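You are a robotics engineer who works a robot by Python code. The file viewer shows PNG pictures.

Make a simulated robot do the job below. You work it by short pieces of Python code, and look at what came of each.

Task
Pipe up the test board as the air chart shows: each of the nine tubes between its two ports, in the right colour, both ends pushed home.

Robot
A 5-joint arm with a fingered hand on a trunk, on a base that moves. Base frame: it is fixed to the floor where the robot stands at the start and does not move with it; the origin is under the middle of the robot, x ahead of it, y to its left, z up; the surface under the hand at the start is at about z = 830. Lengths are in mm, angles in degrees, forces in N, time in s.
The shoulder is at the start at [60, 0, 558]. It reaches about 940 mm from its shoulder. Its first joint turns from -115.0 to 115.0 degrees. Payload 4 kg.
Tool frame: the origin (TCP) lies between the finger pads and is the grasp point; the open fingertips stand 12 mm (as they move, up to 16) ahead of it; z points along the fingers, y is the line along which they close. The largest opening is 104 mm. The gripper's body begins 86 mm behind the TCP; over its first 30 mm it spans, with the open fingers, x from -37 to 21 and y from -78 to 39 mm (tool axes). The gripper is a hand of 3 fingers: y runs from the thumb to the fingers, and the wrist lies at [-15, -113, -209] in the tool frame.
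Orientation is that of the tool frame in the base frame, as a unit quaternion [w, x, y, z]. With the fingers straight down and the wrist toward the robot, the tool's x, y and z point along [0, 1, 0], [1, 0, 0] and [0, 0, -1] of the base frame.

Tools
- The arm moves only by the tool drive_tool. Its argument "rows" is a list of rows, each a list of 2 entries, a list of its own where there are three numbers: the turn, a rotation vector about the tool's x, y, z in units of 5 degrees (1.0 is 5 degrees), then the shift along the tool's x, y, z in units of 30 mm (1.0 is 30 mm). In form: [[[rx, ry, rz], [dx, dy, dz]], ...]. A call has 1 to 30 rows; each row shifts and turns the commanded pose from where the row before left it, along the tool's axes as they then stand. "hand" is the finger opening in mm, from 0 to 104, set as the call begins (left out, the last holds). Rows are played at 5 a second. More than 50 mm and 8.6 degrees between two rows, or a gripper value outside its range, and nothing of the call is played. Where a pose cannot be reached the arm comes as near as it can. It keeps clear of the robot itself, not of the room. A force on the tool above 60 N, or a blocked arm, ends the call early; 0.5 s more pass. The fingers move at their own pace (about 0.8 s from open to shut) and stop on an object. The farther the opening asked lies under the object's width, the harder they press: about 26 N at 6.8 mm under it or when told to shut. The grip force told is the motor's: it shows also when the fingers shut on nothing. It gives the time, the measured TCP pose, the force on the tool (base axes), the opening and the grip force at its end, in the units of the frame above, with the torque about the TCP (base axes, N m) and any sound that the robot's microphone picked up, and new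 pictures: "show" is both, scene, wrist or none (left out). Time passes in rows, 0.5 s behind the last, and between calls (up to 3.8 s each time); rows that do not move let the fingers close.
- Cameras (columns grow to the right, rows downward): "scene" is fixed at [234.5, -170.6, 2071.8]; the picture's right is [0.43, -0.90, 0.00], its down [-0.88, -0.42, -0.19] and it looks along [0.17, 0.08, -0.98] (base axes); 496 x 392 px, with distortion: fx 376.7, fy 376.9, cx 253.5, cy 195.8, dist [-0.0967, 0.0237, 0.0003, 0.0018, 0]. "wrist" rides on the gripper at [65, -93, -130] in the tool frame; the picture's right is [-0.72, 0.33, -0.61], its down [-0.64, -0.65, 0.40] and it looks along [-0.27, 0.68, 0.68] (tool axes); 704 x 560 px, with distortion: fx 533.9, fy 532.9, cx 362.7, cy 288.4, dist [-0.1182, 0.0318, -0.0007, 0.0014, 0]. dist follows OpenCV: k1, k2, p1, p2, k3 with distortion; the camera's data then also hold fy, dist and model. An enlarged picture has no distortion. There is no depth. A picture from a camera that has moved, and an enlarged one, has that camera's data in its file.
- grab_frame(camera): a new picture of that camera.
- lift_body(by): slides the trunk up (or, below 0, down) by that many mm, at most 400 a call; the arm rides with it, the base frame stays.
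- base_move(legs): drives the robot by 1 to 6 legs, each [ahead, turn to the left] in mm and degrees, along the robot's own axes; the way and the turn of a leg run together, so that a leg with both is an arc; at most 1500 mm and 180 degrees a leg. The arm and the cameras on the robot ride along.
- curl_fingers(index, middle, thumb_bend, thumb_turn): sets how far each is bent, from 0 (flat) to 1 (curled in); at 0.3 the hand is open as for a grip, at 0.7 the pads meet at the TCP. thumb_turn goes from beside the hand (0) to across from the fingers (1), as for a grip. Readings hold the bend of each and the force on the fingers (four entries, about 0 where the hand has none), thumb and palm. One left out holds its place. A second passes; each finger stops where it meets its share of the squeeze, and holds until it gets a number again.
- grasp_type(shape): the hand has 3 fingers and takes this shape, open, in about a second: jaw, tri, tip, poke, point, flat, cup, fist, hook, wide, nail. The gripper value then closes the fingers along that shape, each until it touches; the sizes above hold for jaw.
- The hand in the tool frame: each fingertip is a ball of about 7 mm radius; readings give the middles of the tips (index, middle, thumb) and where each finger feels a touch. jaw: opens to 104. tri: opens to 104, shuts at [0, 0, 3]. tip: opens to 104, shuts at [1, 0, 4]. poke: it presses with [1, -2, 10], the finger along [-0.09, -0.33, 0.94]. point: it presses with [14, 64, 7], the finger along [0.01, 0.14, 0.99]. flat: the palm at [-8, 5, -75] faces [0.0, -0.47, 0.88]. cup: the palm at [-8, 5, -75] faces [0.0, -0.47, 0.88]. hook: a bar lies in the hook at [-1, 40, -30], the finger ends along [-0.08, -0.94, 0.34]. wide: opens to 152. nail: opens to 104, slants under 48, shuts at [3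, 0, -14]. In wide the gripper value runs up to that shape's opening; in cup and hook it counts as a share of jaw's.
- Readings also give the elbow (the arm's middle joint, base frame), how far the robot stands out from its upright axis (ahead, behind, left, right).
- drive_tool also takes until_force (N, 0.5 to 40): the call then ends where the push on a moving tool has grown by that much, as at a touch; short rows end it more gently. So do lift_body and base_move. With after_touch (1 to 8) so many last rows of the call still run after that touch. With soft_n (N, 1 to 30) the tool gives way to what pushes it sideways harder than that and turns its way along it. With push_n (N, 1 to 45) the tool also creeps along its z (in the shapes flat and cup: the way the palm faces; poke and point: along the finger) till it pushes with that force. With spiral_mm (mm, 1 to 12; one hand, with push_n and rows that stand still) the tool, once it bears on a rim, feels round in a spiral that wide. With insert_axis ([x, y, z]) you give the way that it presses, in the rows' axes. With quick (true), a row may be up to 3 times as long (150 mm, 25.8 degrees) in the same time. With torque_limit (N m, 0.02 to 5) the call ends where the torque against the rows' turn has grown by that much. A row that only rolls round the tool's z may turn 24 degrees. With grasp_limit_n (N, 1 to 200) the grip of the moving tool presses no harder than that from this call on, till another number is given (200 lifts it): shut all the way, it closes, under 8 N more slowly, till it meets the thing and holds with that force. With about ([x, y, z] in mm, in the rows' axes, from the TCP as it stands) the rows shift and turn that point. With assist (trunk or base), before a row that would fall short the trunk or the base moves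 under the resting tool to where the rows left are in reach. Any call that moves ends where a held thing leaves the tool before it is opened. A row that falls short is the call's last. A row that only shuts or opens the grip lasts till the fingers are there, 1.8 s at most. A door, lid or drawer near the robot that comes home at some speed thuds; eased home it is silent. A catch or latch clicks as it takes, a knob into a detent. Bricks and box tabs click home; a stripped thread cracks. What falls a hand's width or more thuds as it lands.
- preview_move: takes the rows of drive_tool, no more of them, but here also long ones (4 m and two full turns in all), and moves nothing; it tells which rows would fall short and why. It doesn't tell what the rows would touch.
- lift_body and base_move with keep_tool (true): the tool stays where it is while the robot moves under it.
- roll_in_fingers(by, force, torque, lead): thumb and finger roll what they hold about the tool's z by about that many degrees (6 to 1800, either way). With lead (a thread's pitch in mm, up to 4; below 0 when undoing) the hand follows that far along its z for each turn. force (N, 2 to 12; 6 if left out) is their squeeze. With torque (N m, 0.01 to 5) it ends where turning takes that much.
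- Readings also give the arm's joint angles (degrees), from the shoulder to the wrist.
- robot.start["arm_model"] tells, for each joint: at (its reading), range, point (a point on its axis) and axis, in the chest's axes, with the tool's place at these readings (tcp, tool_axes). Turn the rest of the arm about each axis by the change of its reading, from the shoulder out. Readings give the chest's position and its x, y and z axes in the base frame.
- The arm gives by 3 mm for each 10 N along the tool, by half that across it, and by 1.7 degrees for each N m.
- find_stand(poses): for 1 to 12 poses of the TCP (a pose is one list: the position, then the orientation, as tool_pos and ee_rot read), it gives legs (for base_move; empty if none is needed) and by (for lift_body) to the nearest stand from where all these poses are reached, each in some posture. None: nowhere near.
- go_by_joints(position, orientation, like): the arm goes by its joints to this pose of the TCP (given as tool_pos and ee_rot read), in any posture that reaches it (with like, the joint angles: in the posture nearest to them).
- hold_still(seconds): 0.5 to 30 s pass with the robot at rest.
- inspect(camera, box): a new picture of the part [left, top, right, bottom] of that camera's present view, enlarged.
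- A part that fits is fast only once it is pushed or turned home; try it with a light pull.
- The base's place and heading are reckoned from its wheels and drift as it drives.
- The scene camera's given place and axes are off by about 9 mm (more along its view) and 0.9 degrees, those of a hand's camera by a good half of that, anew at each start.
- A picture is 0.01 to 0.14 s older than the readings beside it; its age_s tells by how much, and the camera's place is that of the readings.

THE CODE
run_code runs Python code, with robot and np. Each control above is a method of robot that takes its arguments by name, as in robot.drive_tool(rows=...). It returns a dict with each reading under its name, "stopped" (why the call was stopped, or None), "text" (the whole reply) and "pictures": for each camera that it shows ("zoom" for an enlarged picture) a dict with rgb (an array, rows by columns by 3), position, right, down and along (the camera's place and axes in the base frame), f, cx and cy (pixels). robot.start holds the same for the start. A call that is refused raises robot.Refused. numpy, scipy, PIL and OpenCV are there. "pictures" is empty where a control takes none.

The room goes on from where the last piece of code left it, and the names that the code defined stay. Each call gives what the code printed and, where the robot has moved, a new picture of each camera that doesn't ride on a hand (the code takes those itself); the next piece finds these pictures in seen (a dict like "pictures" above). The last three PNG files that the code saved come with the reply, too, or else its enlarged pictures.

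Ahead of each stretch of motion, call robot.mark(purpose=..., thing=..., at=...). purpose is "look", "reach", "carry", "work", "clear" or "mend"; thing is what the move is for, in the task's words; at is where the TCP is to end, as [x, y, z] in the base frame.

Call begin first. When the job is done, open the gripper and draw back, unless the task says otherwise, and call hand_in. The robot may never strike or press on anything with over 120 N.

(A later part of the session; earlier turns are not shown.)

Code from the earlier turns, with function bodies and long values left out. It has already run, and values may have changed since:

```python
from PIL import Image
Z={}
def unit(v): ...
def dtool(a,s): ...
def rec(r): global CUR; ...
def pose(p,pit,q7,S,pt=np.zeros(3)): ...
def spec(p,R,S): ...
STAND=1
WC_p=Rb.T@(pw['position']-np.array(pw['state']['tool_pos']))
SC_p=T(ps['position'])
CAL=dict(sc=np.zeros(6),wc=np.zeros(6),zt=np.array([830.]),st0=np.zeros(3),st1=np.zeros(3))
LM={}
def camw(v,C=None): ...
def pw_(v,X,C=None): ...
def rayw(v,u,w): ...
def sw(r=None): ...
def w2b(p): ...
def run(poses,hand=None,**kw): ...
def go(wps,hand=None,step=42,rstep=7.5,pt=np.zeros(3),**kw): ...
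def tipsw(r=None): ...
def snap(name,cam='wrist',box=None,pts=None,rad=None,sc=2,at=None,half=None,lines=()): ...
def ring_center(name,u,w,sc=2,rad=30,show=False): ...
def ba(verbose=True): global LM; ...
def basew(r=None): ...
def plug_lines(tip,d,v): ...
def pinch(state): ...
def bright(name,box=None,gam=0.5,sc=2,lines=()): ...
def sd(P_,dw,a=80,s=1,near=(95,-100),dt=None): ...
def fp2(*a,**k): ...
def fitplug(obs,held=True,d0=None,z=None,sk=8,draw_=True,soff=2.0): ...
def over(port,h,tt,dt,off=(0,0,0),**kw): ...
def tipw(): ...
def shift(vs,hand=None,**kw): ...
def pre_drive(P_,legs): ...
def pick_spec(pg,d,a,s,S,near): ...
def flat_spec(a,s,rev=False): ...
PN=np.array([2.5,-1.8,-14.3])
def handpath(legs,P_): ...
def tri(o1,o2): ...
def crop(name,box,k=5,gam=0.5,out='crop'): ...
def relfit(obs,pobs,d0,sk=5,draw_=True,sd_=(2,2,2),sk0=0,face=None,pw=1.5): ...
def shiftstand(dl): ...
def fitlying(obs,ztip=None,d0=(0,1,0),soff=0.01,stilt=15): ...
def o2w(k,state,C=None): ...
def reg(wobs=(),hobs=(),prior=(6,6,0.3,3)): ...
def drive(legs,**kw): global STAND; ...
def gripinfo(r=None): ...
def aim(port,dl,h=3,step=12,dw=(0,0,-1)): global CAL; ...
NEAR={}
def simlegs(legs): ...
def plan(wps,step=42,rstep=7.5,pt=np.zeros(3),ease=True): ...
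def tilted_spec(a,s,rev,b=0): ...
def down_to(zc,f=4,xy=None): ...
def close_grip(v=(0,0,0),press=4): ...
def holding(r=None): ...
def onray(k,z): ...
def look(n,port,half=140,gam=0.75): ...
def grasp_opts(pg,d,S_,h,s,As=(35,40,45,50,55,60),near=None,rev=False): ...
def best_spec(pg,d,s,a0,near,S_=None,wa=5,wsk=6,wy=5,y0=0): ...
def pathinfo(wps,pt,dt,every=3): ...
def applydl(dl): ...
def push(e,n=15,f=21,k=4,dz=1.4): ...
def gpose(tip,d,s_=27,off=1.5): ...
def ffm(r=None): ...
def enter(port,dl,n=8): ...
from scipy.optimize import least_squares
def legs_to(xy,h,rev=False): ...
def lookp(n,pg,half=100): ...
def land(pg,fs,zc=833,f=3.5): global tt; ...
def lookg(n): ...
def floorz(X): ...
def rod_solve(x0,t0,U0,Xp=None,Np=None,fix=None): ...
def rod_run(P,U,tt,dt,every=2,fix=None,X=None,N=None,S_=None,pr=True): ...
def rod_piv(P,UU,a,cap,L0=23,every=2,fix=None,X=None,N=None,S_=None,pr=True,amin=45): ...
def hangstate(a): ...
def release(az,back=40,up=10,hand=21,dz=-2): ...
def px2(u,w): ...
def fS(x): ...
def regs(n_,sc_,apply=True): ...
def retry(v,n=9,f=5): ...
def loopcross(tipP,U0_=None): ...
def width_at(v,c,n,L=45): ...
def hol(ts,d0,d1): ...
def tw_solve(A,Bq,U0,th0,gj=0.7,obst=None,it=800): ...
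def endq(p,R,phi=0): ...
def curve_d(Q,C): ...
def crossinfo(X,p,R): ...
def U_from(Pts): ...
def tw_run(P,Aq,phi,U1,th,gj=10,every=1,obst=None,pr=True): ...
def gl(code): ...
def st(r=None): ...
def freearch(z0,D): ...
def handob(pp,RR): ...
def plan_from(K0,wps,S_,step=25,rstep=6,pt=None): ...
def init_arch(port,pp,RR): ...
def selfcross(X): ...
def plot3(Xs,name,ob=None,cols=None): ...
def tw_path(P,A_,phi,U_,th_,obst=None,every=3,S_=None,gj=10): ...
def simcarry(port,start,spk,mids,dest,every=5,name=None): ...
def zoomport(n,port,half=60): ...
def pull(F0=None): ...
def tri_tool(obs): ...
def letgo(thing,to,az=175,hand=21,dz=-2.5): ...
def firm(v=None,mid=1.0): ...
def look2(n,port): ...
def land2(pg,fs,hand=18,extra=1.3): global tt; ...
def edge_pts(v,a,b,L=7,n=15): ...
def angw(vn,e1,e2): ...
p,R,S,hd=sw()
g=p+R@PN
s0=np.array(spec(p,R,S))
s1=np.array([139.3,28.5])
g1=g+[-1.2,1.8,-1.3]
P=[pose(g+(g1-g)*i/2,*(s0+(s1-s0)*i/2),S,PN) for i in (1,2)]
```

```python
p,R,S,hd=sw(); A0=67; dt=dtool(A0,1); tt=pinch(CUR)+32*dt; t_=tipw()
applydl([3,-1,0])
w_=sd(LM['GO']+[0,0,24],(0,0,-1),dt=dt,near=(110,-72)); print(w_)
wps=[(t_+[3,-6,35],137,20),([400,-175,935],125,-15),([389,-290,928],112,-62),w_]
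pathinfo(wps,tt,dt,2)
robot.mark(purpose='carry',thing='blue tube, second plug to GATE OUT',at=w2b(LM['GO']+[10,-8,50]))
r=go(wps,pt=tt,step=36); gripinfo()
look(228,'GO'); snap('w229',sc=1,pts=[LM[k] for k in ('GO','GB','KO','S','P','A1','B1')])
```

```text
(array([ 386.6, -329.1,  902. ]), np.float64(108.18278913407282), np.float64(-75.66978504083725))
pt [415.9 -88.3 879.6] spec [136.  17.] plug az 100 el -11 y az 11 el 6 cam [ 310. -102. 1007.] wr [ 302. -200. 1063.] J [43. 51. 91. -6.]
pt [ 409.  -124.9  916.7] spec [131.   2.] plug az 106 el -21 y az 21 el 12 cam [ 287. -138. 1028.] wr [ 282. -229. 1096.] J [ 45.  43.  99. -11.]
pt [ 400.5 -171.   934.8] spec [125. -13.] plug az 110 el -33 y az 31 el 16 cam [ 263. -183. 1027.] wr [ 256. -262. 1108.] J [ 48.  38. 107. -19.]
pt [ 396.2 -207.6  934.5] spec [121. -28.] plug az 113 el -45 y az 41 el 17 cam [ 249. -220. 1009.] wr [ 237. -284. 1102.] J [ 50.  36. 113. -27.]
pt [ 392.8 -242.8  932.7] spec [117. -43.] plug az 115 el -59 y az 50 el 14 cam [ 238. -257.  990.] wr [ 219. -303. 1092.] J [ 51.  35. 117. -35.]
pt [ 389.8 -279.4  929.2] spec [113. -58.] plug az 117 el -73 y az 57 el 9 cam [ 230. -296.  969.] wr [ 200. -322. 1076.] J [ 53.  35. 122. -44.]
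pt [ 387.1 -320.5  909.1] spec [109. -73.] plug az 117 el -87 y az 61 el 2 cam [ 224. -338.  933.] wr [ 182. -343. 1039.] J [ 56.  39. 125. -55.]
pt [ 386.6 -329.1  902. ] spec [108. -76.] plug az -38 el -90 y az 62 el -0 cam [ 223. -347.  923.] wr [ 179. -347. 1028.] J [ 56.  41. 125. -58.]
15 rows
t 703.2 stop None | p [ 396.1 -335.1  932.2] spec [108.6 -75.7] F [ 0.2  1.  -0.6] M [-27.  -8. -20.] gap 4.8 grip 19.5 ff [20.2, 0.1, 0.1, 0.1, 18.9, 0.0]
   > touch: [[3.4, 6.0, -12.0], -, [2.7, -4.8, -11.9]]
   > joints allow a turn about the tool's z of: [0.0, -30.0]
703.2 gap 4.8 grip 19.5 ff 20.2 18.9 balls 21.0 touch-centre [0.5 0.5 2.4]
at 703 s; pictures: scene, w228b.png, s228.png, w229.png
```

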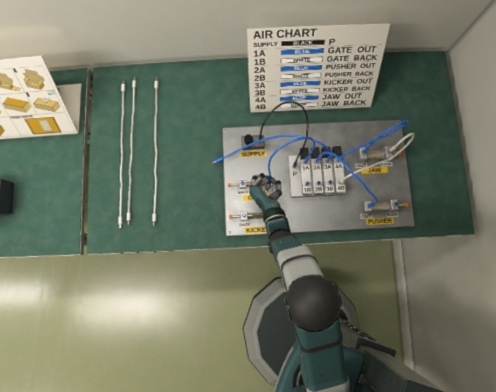

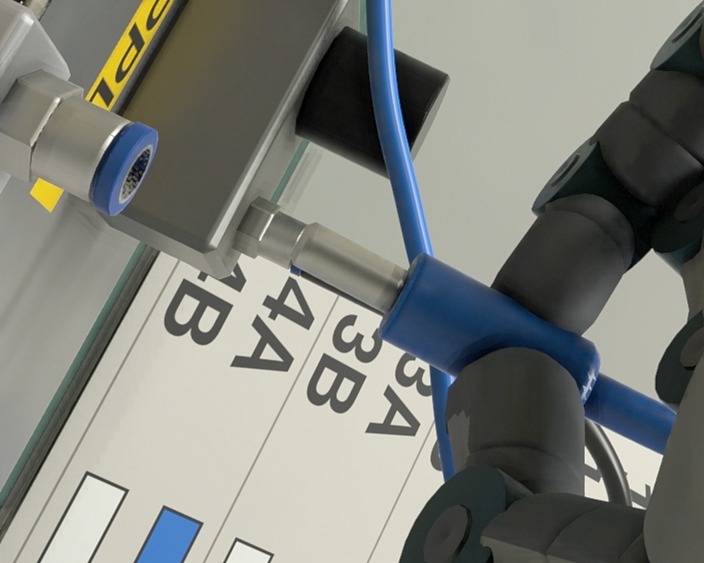

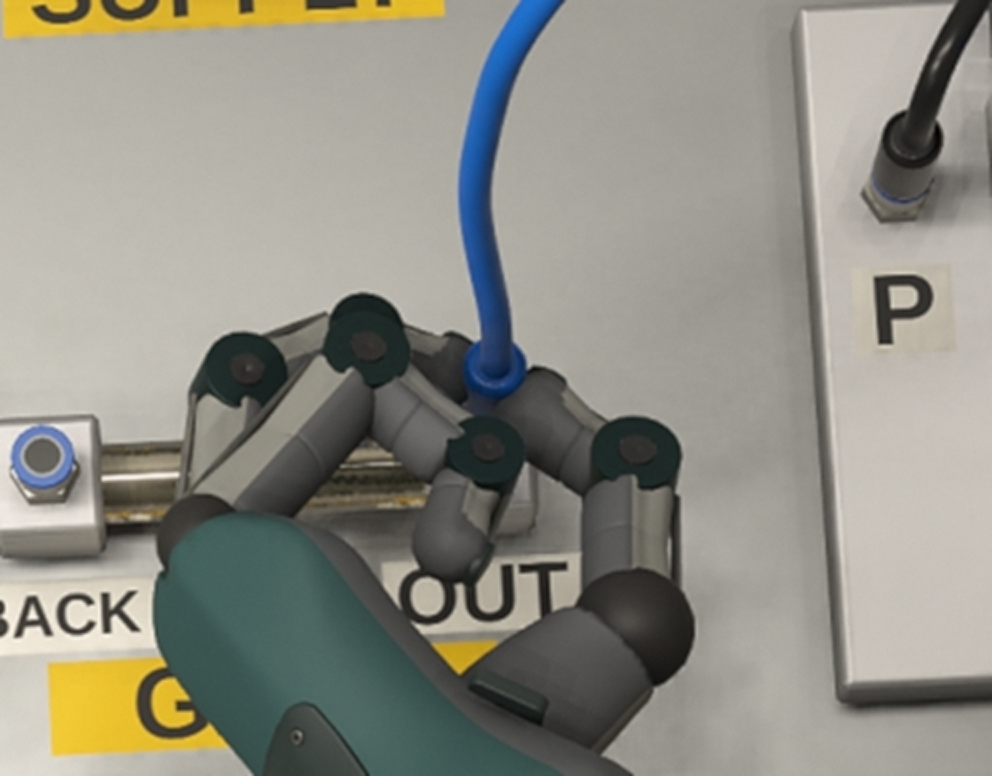

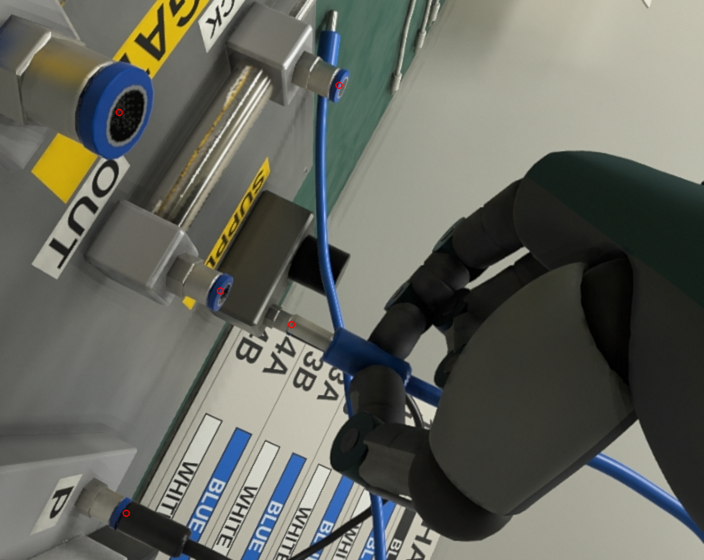

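```python
k_='st%d'%STAND; x0_=np.r_[CAL[k_],0][:4].copy()
def ray_at(k,z):
    o_=SC_p+CAL['sc'][:3]; return o_+(LM[k]-o_)*(z-o_[2])/(LM[k][2]-o_[2])
ob_=[('w228','GO',136,174,4),('w229','GO',223,294,1.5),('w229','GB',342,87,1.5),('w229','KO',126,115,4),('w229','P',126,514,2.5),('w229','S',295,326,2)]
def f_(x):
    C=dict(CAL); C[k_]=x[:4]; e=[(x[:4]-x0_)/[10,10,0.3,2],(x[4:]-[878,882])/3]
    for vn,l,u,w,sg in ob_:
        X=ray_at(l,x[4]) if l[0]=='G' else ray_at(l,x[5]) if l[0]=='K' else LM[l]
        e.append((pw_(Z[vn],X,C)[0]-[u,w])/sg)
    return np.concatenate(e)
s_=least_squares(f_,np.r_[x0_,878,882]); print(x0_,s_.x,s_.fun[6:])
a_=sw()[0]; CAL[k_]=s_.x[:4]; print(sw()[0]-a_)
for k in ('GO','GB'): LM[k]=ray_at(k,s_.x[4])
for k in ('KO','KB'): LM[k]=ray_at(k,s_.x[5])
obs=[('w228',0,303,245,1),('w228',14,400,295,1),('w228',40,583,385,1),('w228',None,465,326,1),('s228',40,495,368,2)]
tt,dt,dl=relfit(obs,[('w228','GO',136,174,1)],dtool(67,1),sd_=(1,1,1),draw_=False)
p,R,S,hd=sw(); v=snap('w230',at=tipw()-17*R@dt,half=60,sc=None); bright('w230',sc=1,gam=0.6); Image.open('w230b.png').save('w230c.png')
bright('w230',sc=1,gam=0.6,lines=plug_lines(tipw(),R@dt,v))
```

```text
[-15.5   2.9  -0.8   0.4] [-15.    3.   -0.8  -0.8 878.5 882.3] [-0.4 -0.5  0.4 -0.3  0.2 -0.  -0.2  0.4  0.6  0.7 -1.3 -0.1]
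[ 0.4  0.5 -1.2]
fit cost 0.8 tip-port [-0.4  1.  23.4] sd [3.2 0.5 0.4] d [   3.    2. -100.] tilt 1.9 hand shift [-0.4  0.  -0.2] scale 0.998
  in tool: tip [31.3  1.1  0.4] a 65.7 skew 1.8 pinch from tip 30.8 axis-pinch [ 0.1 -0.5 -0.3] face -3.3
at 703 s; pictures: w230c.png, w230b.png
```

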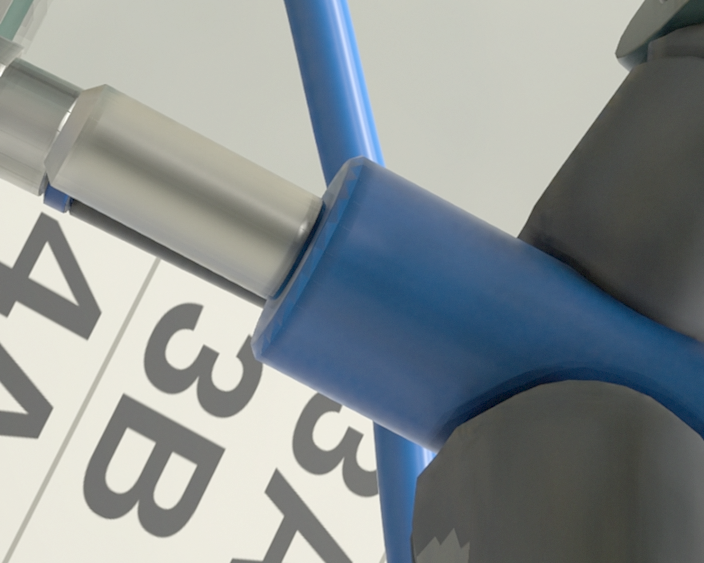

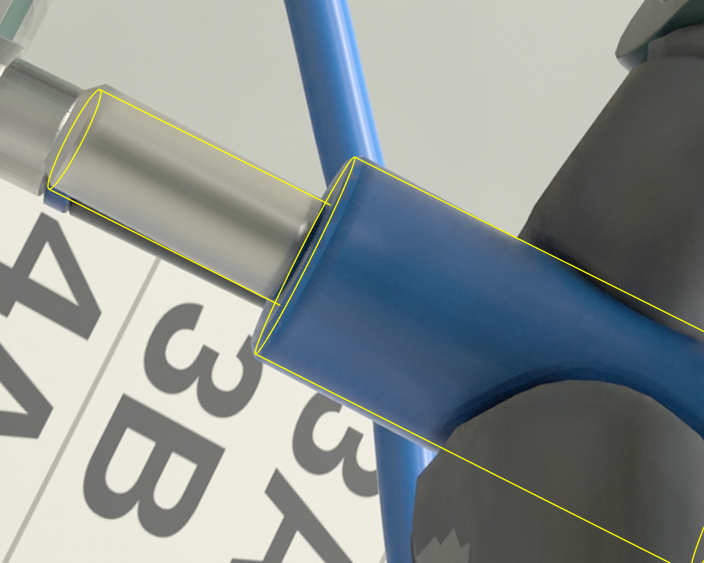

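```python
obs=[('w228',0,303,244,1),('w228',14,400,295,1),('w228',40,583,385,1),('w228',None,465,326,1),('s228',40,495,368,2)]
tt,dt,dl=relfit(obs,[('w228','GO',136,174,1)],dtool(67,1),sd_=(1,1,1),draw_=False,face=(14,3.0,1.0))
r=aim('GO',dl,3.5); gripinfo(); look2(231,'GO'); zoomport(232,'GO'); print(sw()[0]+sw()[1]@WC_p)
```

```text
fit cost 1.5 tip-port [-4.5  0.5 23.7] sd [0.8 0.3 0.3] d [  -8.    0. -100.] tilt 4.4 hand shift [-0.7 -0.  -0.1] scale 0.994
  in tool: tip [32.3 -1.1 -2.6] a 70.7 skew -1.7 pinch from tip 30.7 axis-pinch [ 0.2 -0.8 -0.8] face 2.8
t 704.0 stop None | p [ 398.9 -335.6  912.9] spec [104.2 -76.8] F [ 0.1 -0.3  0.4] M [ 6. 31. 10.] gap 4.4 grip 19.2 ff [20.2, 0.0, 0.0, 0.0, 18.7, 0.1]
   > touch: [[2.9, 6.0, -12.3], -, [2.8, -5.3, -12.4]]
   > joints allow a turn about the tool's z of: [0.0, -30.0]
704.0 gap 4.4 grip 19.2 ff 20.2 18.7 balls 21.0 touch-centre [0.3 0.3 2. ]
tip-port [ 0.8 -0.6  4.7] port px [196.5 199. ]
[ 226.1 -347.5  891.2]
at 704 s; pictures: scene, w231b.png, s231.png, w232b.png
```

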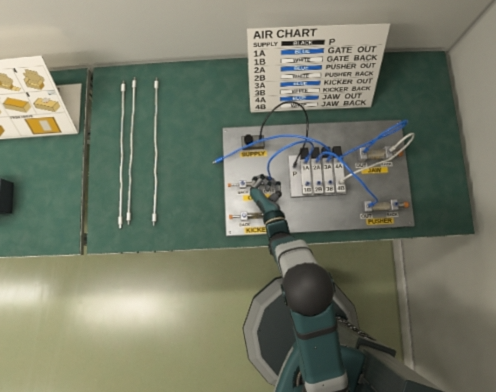

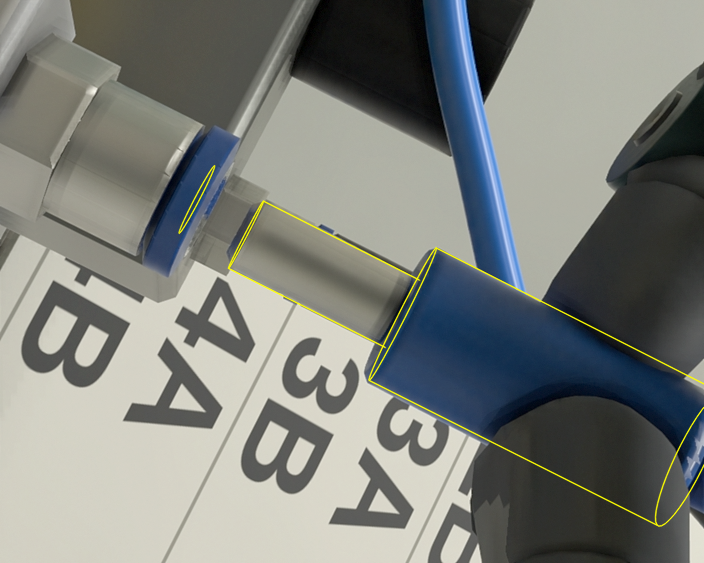

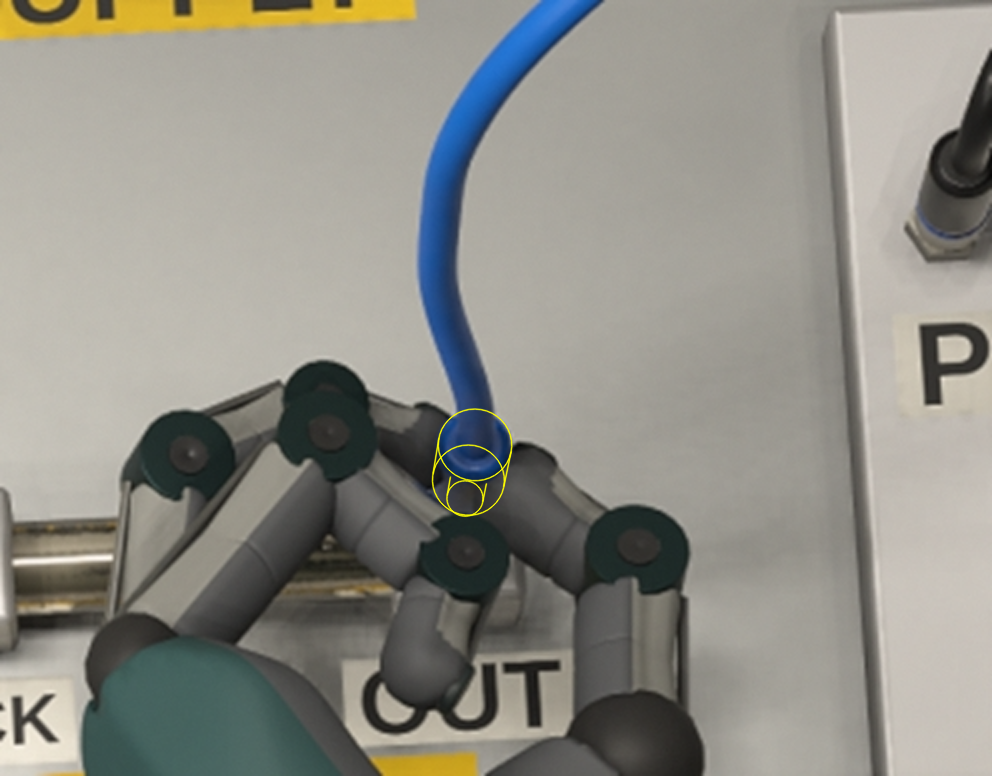

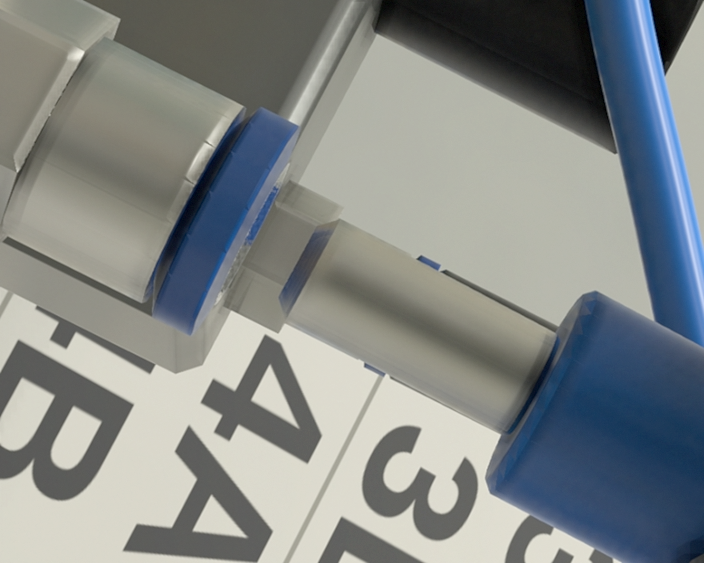

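```python
def cyl(vn,e1,e2,D):
    v=Z[vn]; p1,n1=edge_pts(v,*e1); p2,n2=edge_pts(v,*e2); t=unit(unit(np.subtract(e1[1],e1[0]))+unit(np.subtract(e2[1],e2[0]))); dv=p2-p1; dv=dv-t*(dv@t); m=(p1+p2)/2
    o,r0=rayw(v,*(m-dv/2)); r1=rayw(v,*(m+dv/2))[1]; return o+unit(r0+r1)*D/np.arccos(r0@r1),n1,n2
def tipoff(vn,s1,s2,c1,c2):
    a=cyl(vn,s1,s2,6); b=cyl(vn,c1,c2,12.4); o=camw(Z[vn])[0]; u=unit(np.r_[(b[0]-o)[:2],0]); e=a[0]-b[0]
    print('stem-collar',e,'depth %.1f lateral(left) %.1f'%(e@u,e@np.cross([0,0,1],u)),a[1:],b[1:]); return e
e=tipoff('w232',((350,224),(405,252)),((295,327),(350,355)),((266,110),(292,123)),((160,318),(186,331)))
```

```text
stem-collar [-6.3 -1.2  7.6] depth -6.4 lateral(left) -0.3 (np.int64(15), np.int64(15)) (np.int64(15), np.int64(15))
at 704 s; pictures: none, as the robot has not moved
```

```python
e=tipoff('w232',((470,287),(540,322)),((410,387),(485,425)),((266,110),(292,123)),((160,318),(186,331)))
print('sleeve',cyl('w232',((605,297),(650,320)),((500,500),(550,526)),12)[0]-cyl('w232',((266,110),(292,123)),((160,318),(186,331)),12.4)[0])
print('ref sleeve',cyl('w176',((540,221),(600,251)),((435,421),(500,454)),12)[0]-cyl('w176',((283,84),(310,97)),((174,293),(202,307)),12.4)[0])
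print('body',cyl('w232',((130,50),(220,95)),((15,238),(110,285)),12.4)[0]-LM['GO'],cyl('w232',((266,110),(292,123)),((160,318),(186,331)),12.4)[0]-LM['GO'])
print('ref body',cyl('w176',((145,25),(235,71)),((40,222),(130,263)),12.4)[0]-LM['A2'],cyl('w176',((283,84),(310,97)),((174,293),(202,307)),12.4)[0]-LM['A2'])
snap('w233',at=tipw()+[0,0,4],half=35,sc=None); bright('w233',sc=1,gam=0.7)
```

```text
stem-collar [-3.8 -1.  15. ] depth -3.9 lateral(left) -0.5 (np.int64(10), np.int64(15)) (np.int64(15), np.int64(15))
sleeve [-1.7 -0.8 21.1]
ref sleeve [ 1.3 -0.3 16.5]
body [11.2  1.3 -7.7] [ 1.  -0.2 -0.3]
ref body [  8.8  -4.2 -12.9] [-2.4 -2.9 -4.2]
at 704 s; pictures: w233b.png
```

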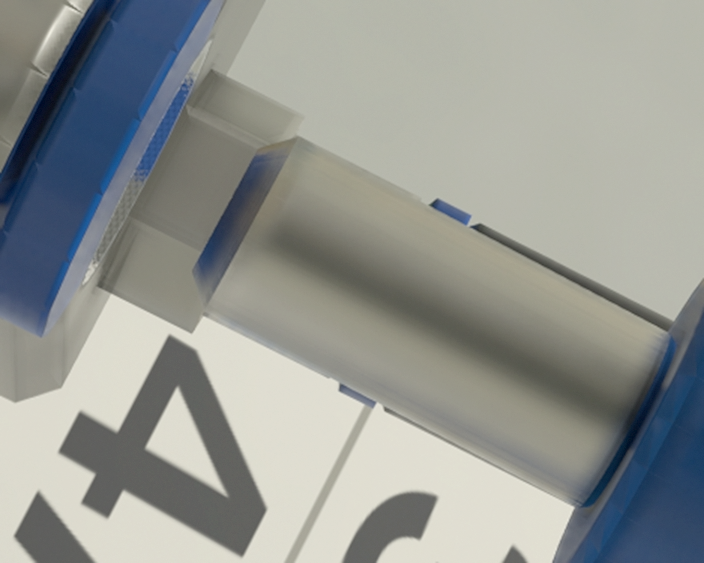

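```python
r=enter('GO',[-2.9,0.0,-0.3],n=9); zoomport(234,'GO')
```

```text
[ 2.1  0.6 -4.4]
t 705.9 stop stopped in row 7: the force on the tool changed by as much as was asked; the commanded pose now lies on the row's line, as far along as the tool got | p [ 398.2 -335.7  907.1] spec [104.2 -76.8] F [-0.9 -0.3 -0.4] M [-17.  32. -20.] gap 4.6 grip 19.9 ff [20.5, 0.0, 0.0, 0.1, 19.6, 0.1]
   > touch: [[2.8, 5.8, -11.3], -, [3.0, -4.6, -12.2]]
   > joints allow a turn about the tool's z of: [0.0, -30.0]
   > stopped in row 7: the force on the tool changed by as much as was asked; the commanded pose now lies on the row's line, as far along as the tool got
705.9 gap 4.6 grip 19.9 ff 20.5 19.6 balls 21.0 touch-centre [0.4 0.5 2.6]
tip [ 0.1 -0.7 -1.1] pinch [ 1.3 -0.5 29.7]
at 706 s; pictures: scene, w234b.png
```

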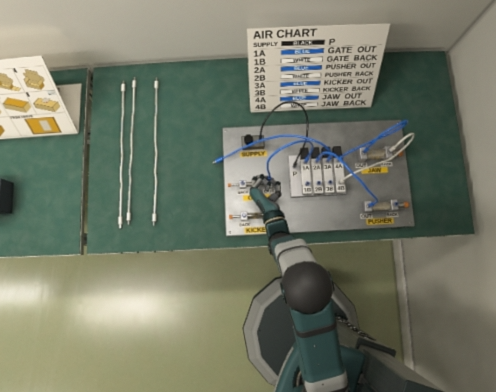

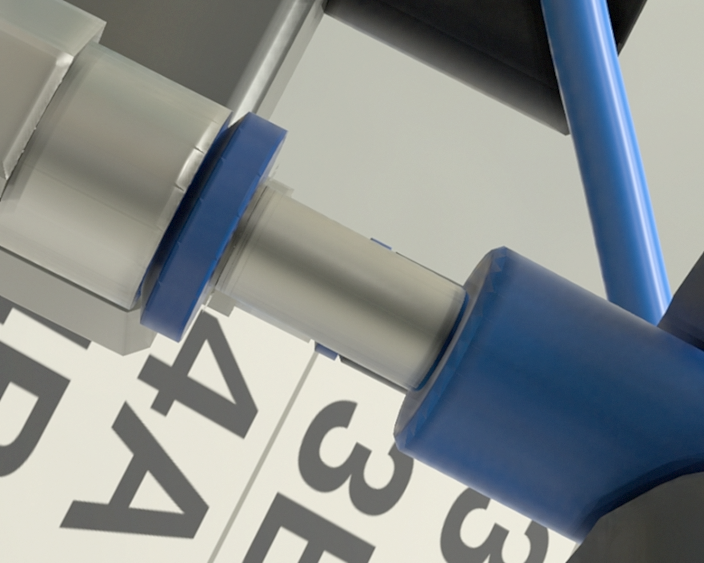

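```python
r=push([-1.0,0.2],n=15); print(r['text'][-400:]); print(tipw()-LM['GO']); zoomport(235,'GO')
```

```text
t 709.3 stop None | p [ 397.7 -334.5  893.2] spec [103.8 -76.5] F [-2.4 -1.5 18.4] M [141. 197.   0.] gap 5.1 grip 22.2 ff [21.4, 0.0, 0.0, 0.1, 23.2, 0.0]
   > touch: [[2.0, 5.2, -12.1], -, [-0.8, -4.4, -13.1]]
   > joints allow a turn about the tool's z of: [0.0, -30.0]
709.3 gap 5.1 grip 22.2 ff 21.4 23.2 balls 21.3 touch-centre [0.2 0.1 2.7]
angles: [56.1, 50.3, 0.0, 121.5, 0.0, -67.9, -76.5]
elbow: [266.4, -266.9, 1318.7]
joints allow a turn about the tool's z of: [0.0, -30.0]
trunk travel left (down, up): [-643.0, 347.0]
robot x, y, heading: [53.2, -514.3, 96.6]
stands out: [423.0, 286.0, 326.0, 509.0]
chest position: [54.3, -514.3, 1131.3]
chest axes: [[-0.1128, 0.9936, 0.0011], [-0.9936, -0.1128, -0.0013], [-0.0012, -0.0013, 1.0]]
[ -0.3   0.6 -15. ]
at 709 s; pictures: scene, w235b.png
```

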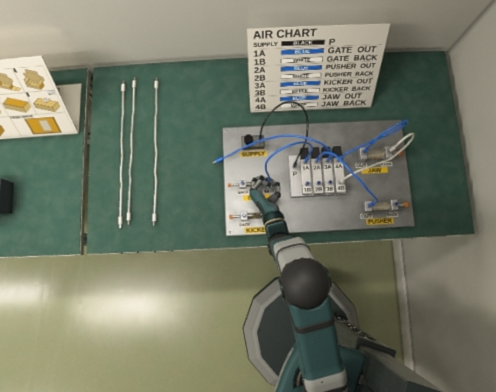

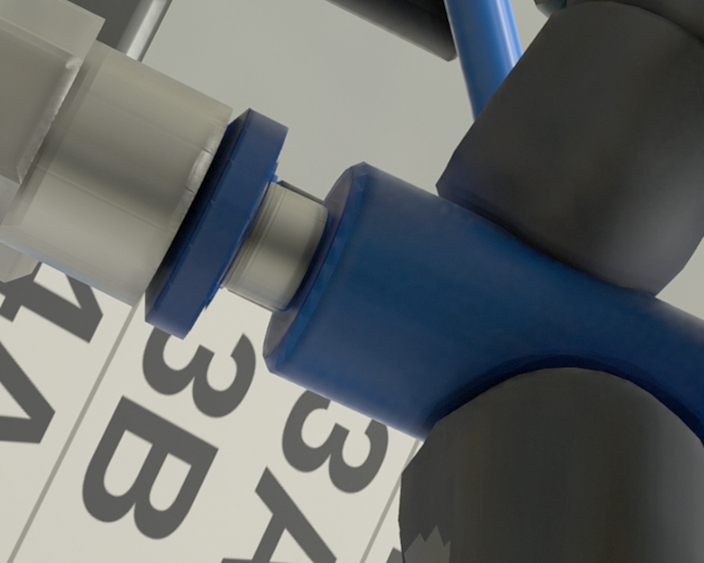

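```python
r=push([-1.2,-0.7],n=5,f=12,k=2,dz=1.3); print(r.get('sound'), [l for l in r['text'].split('\n') if 'sound' in l.lower() or 'click' in l.lower()]); print(tipw()-LM['GO']); zoomport(236,'GO')
```

```text
t 710.6 stop None | p [ 397.4 -334.4  889. ] spec [103.7 -76.4] F [-0.7 -1.  18.9] M [131. 179.  10.] gap 5.2 grip 23.0 ff [22.3, 0.0, 0.0, 0.0, 22.6, 0.0]
   > touch: [[2.9, 5.2, -10.9], -, [-0.1, -4.9, -13.3]]
   > joints allow a turn about the tool's z of: [0.0, -30.0]
   > heard: snap
710.6 gap 5.2 grip 23.0 ff 22.3 22.6 balls 21.3 touch-centre [ 1.  -0.1  3.2]
None []
[ -0.5   0.9 -19.2]
at 711 s; pictures: scene, w236b.png
```

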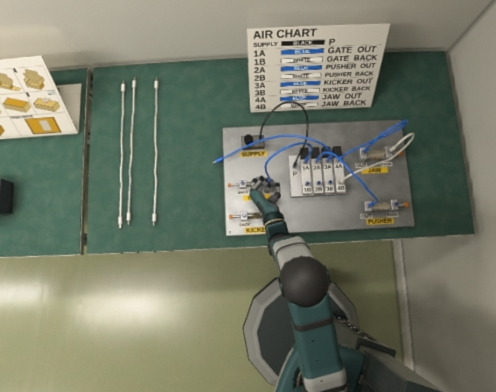

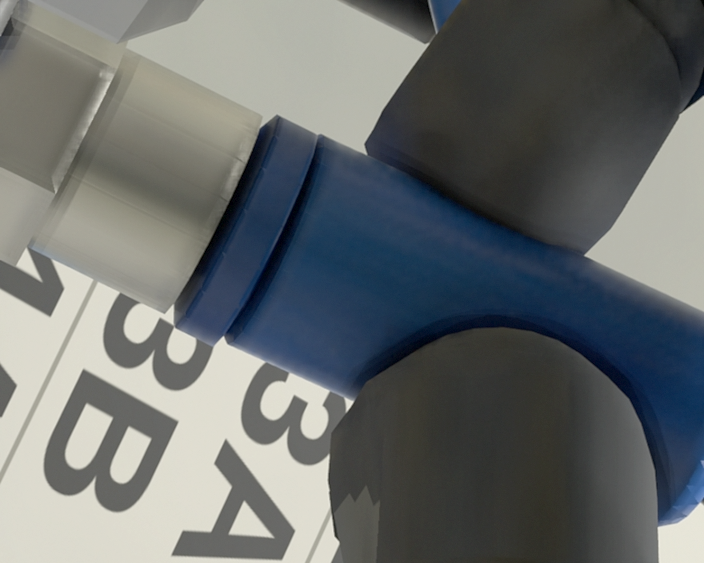

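```python
r=pull(); gripinfo(); zoomport(237,'GO')
```

```text
t 711.7 stop None | p [ 396.7 -334.2  891.5] spec [104.2 -76.8] F [-1.2 -0.3 -7.7] M [-21. -80.  60.] gap 4.9 grip 21.8 ff [22.8, 0.0, 0.1, 0.0, 20.8, 0.0]
   > mean force: [-0.97, -1.02, -6.7]
   > touch: [[3.9, 4.8, -11.5], -, [2.5, -4.9, -12.5]]
   > joints allow a turn about the tool's z of: [0.0, -30.0]
711.7 gap 4.9 grip 21.8 ff 22.8 20.8 balls 21.3 touch-centre [ 1.2 -0.1  3.3]
at 712 s; pictures: scene, w237b.png
```

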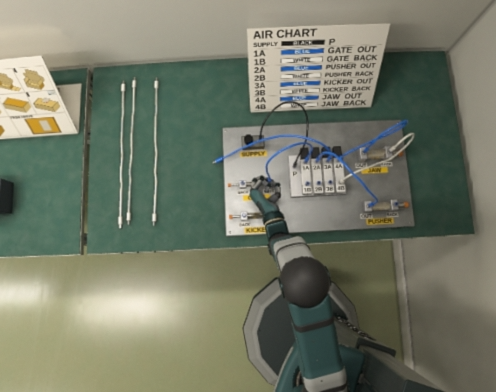

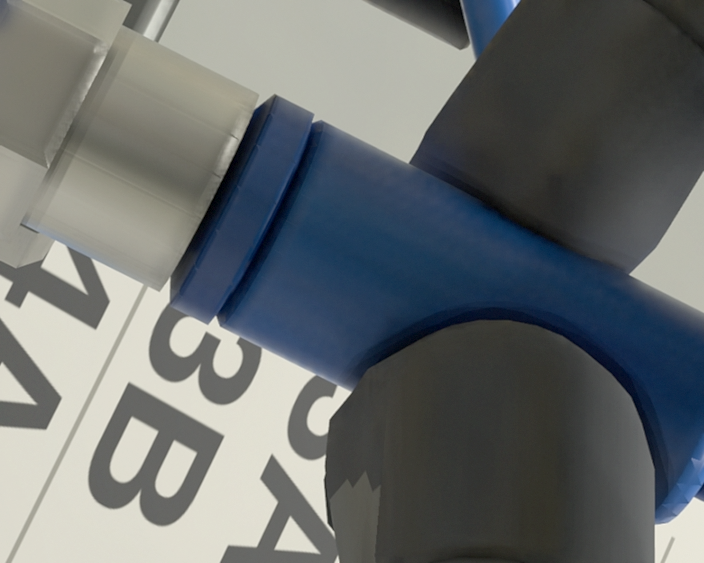

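```python
p,R,S,hd=sw(); g=p+R@pinch(CUR); print('pinch',g,'z az',np.degrees(np.arctan2(R[1,2],R[0,2])),'R',R)
print({k:np.round(LM[k],1) for k in ['P','A1','B1','B2','B3','B4'] if k in LM}); print(list(LM.keys()))
pts=[g+36.2*np.array([np.cos(np.radians(a)),np.sin(np.radians(a)),0]) for a in (60,75,90,105,120,-60,-90,-120)]
snap('s238','scene',at=g+[-30,0,0],half=34,pts=np.array(pts+[g]),rad=6)
snap('w238',sc=None); bright('w238',sc=1,gam=0.7)
print(CUR['fingertips'])
```

```text
pinch [ 385.7 -328.4  892.4] z az -27.303044591971506 R [[-0.3  0.5  0.8]
 [ 0.2  0.9 -0.4]
 [-0.9  0.  -0.3]]
{'P': array([ 436.2, -415.6,  874.2]), 'A1': array([ 442.1, -449.5,  899. ]), 'B1': array([ 369.8, -449.4,  899. ]), 'B2': array([ 369.8, -485.6,  899. ]), 'B3': array([ 369.8, -521.8,  899. ]), 'B4': array([ 369.8, -558. ,  899. ])}
['fw1', 'fw2', 'fw3', 'fw4', 'fb1', 'fb2', 'fb3', 'fb4', 'blk', 'chartL', 'blkf', 'P', 'A1', 'A2', 'A3', 'A4', 'B1', 'B2', 'B3', 'B4', 'GB', 'GO', 'KB', 'KO', 'JO', 'JB', 'PO', 'PB', 'S', 'chartR', 't6', 'f6', 'blkbar', 'whbar', 'knob', 'scr1', 'brd1', 'A4r']
[[2.7, 10.6, -14.2], [-9.8, -6.9, -57.3], [1.2, -10.5, -16.5]]
at 712 s; pictures: s238.png, w238b.png
```

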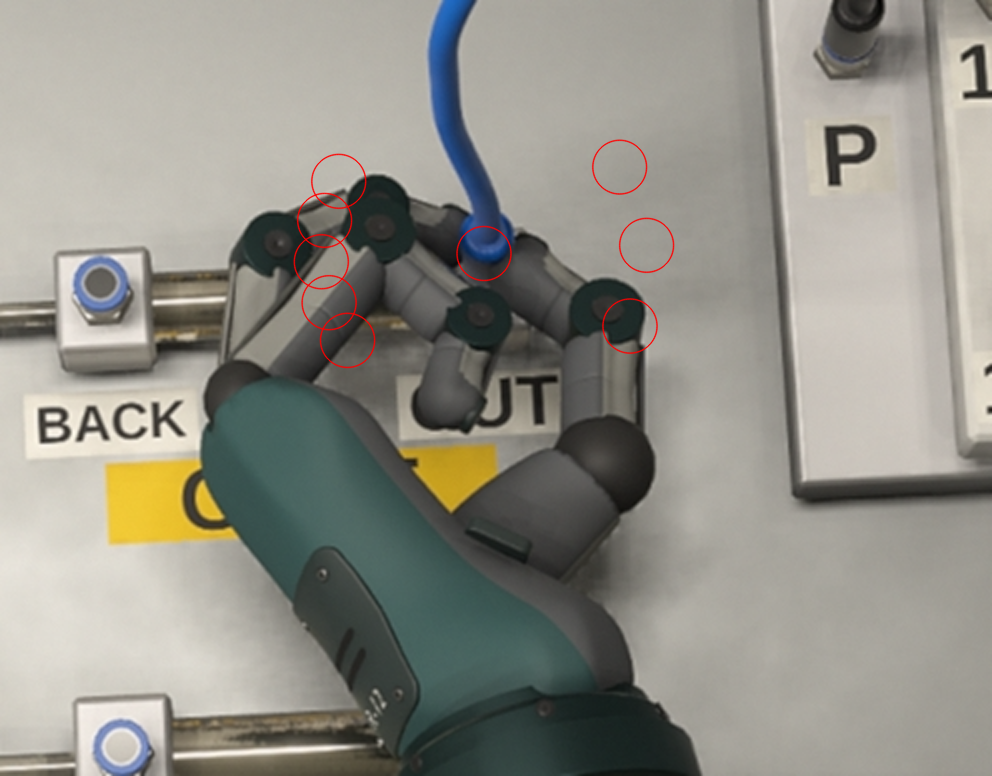

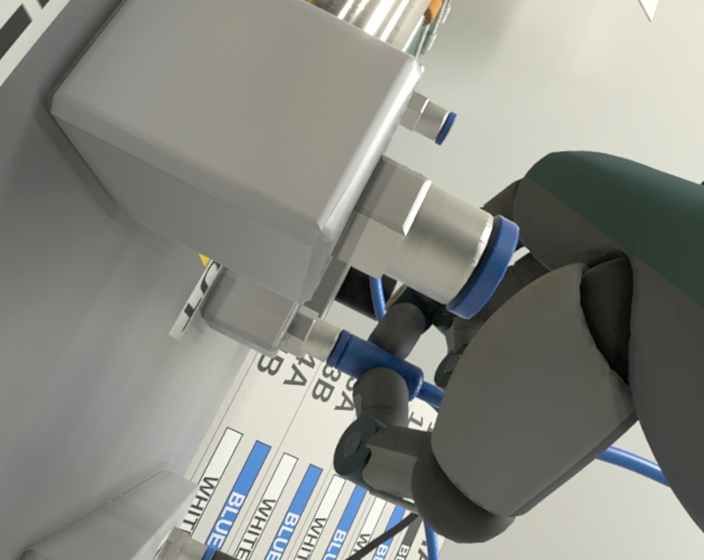

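```python
to=np.array([245,-410,990.])
r=letgo('blue tube 1A - GATE OUT',to)
r=go([([290,-365,965],125,-82),(to,175,-95)],pt=PN)
L=legs_to([-116,55.3+295],37); print(L,simlegs(L)); print(handpath(L,tipw()))
snap('s239','scene',at=[380,-330,930],half=70)
```

```text
t 713.4 stop None | p [ 360.1 -323.3  923.4] spec [104.  -76.6] F [0.2 0.4 0.1] M [ 13. -18.  30.] gap 21.8 grip 0.0 ff [0.1, 0.0, 0.2, 0.0, 0.0, 0.0]
   > joints allow a turn about the tool's z of: [0.0, -30.0]
t 715.9 stop None | p [ 248.5 -415.9  978.1] spec [175.2 -94.6] F [-0.5  0.2  1.2] M [-10. -40.  20.] gap 21.8 grip 0.0 ff [0.0, 0.1, 0.0, 0.0, 0.1, 0.1]
   > joints allow a turn about the tool's z of: [20.0, 0.0]
[[440.6, 46.5], [440.6, -76.7]] (array([-116.3,  350.3]), np.float64(37.0), array([-68.4, 386.4]), ('edge gap', 113, 'leg/wall gap', 36))
[[202.8 -39.7 978.1]
 [ 39.8 305.  978.1]
 [183.8 284.2 978.1]
 [283.9 178.5 978.1]]
at 716 s; pictures: scene, s239.png
```

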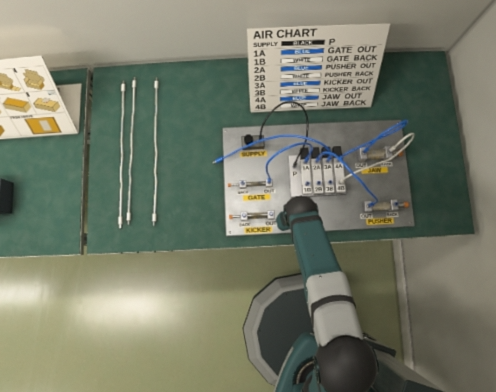

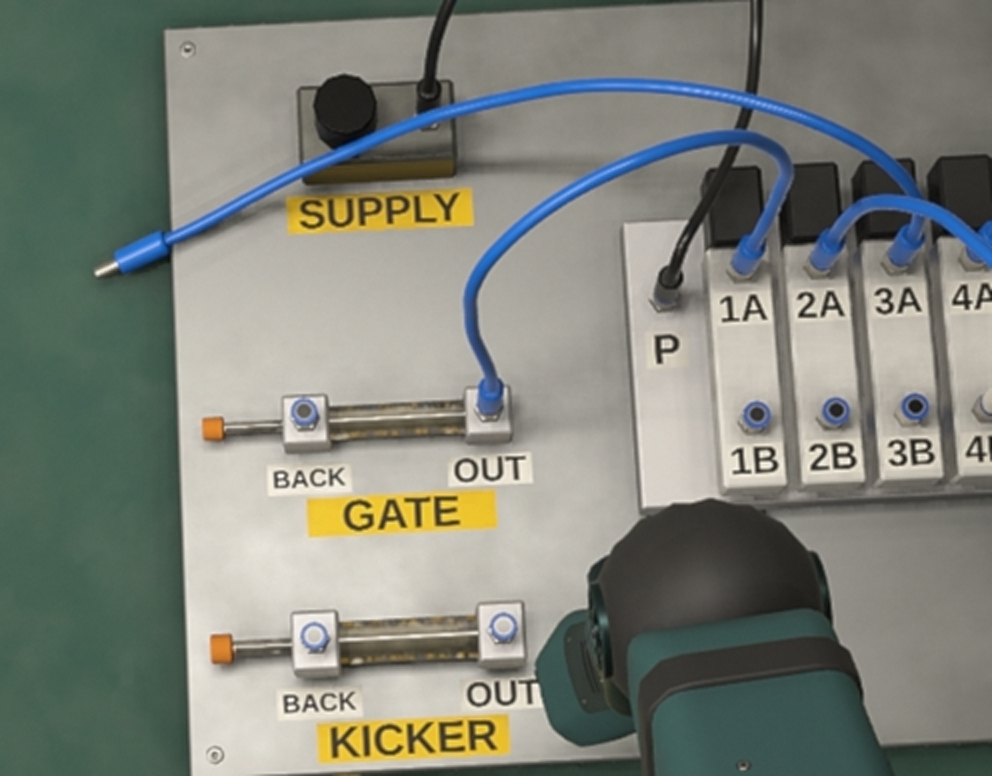

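```python
robot.mark(purpose='reach',thing='white tube for 3B - KICKER BACK',at=w2b(np.array([295,55,840.])))
r=drive(L)
pts=np.array([NEAR[k][i] for k in ['w4','w2','w1'] for i in (0,1)])
snap('s240','scene',at=[290,100,837],half=35,pts=pts,rad=3)
snap('w240',pts=pts,rad=3,sc=2)
```

```text
plan (array([-116.3,  350.3]), np.float64(37.0), array([-68.4, 386.4]), ('edge gap', 113, 'leg/wall gap', 36))
t 722.3 stop None | p [308.8 159.2 977.4] spec [175.1 -94.6] F [ 0.9 -0.7 -0.1] M [-9.  5.  0.] gap 21.8 grip 0.1 ff [0.1, 0.0, 0.0, 0.1, 0.1, 0.1]
   > cut short: leg 2
(array([-120.1,  343.5]), np.float64(36.79921095346818))
at 722 s; pictures: scene, s240.png, w240.png
```

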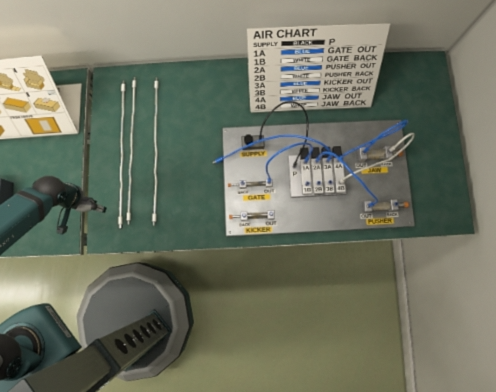

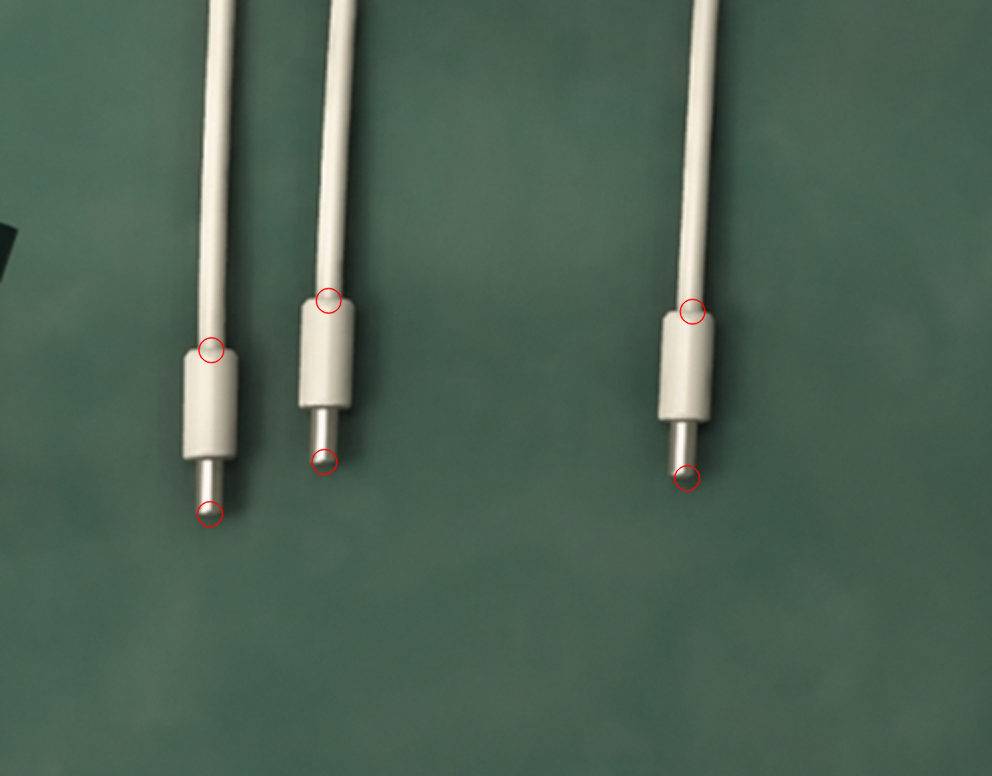

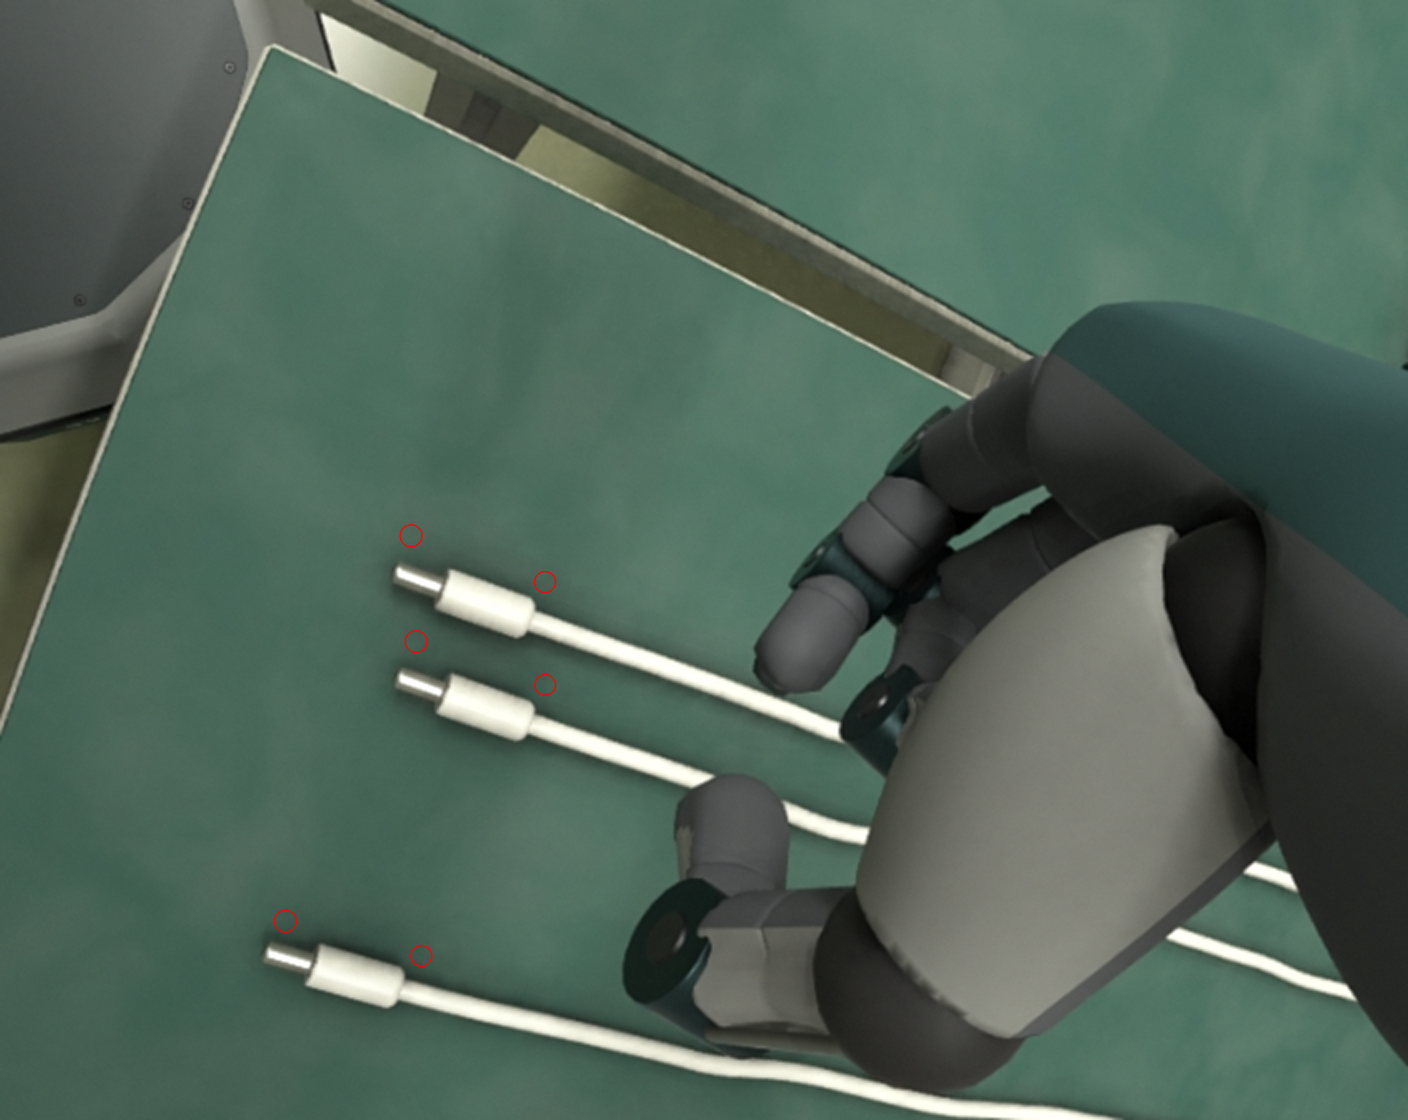

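```python
wob=[('w240',NEAR['w1'][0],397,574,2),('w240',NEAR['w1'][1],532,619,2),('w240',NEAR['w2'][0],398,679,2),('w240',NEAR['w2'][1],531,723,2),('w240',NEAR['w4'][0],266,953,2),('w240',NEAR['w4'][1],401,989,2)]
reg(wob,prior=(30,30,1,2))
tip,rear=NEAR['w4']; d=unit(tip-rear); pg=gpose(tip,d,29); S=sw()[2]; print(S,np.linalg.norm((pg-S)[:2]),basew())
fs=best_spec(pg,d,1,50,(233,-122),wy=1.5,y0=0,wa=2)
g=sw()[0]+sw()[1]@PN; print(g)
wps=[([ (g[0]+pg[0])/2,(g[1]+pg[1])/2-10,935],205,-110),(pg+[0,-2,28],*fs)]
pathinfo(wps,PN,dtool(50,1))
```

```text
reg: hand moved by [ 0.  11.7  0.1] stand [-10.6   6.9   0.1  -1.1] res [-0.1 -0.2 -0.5  0.2  0.6 -0.2 -0.5 -0.3  0.1  0.4  0.3  0.2]
[ -75.4  385.3 1129.1] 496.5083260498483 (array([-122.9,  348.6]), np.float64(37.68171169060764))
spec [ 232.5 -124.3] a, skew, y tilt [49.2 12.9 -0.5] q [  75.7   87.1   30.9  114.5 -124.3] cam [340.2 -28.1 970.4] wrist [453.8 -28.  975.2]
[308.  178.9 989.7]
pt [304.3 136.  960.9] spec [ 192. -103.] plug az -173 el -21 y az 82 el -33 cam [ 271.  137. 1119.] wr [ 369.  135. 1177.] J [67. 34. 98. 60.]
pt [299.9  93.1 921. ] spec [ 211. -113.] plug az -172 el -9 y az 94 el -20 cam [ 308.   56. 1078.] wr [ 418.   53. 1109.] J [72. 53. 75. 83.]
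pt [295.3  56.6 873.3] spec [ 230. -123.] plug az -170 el 0 y az 100 el -3 cam [ 337.  -21. 1009.] wr [ 450.  -21. 1017.] J [ 75.  78.  42. 110.]
pt [294.7  52.2 866.5] spec [ 232. -124.] plug az -169 el 1 y az 101 el -1 cam [340. -30. 998.] wr [ 454.  -30. 1003.] J [ 76.  83.  35. 115.]
10 rows
at 722 s; pictures: none, as the robot has not moved
```

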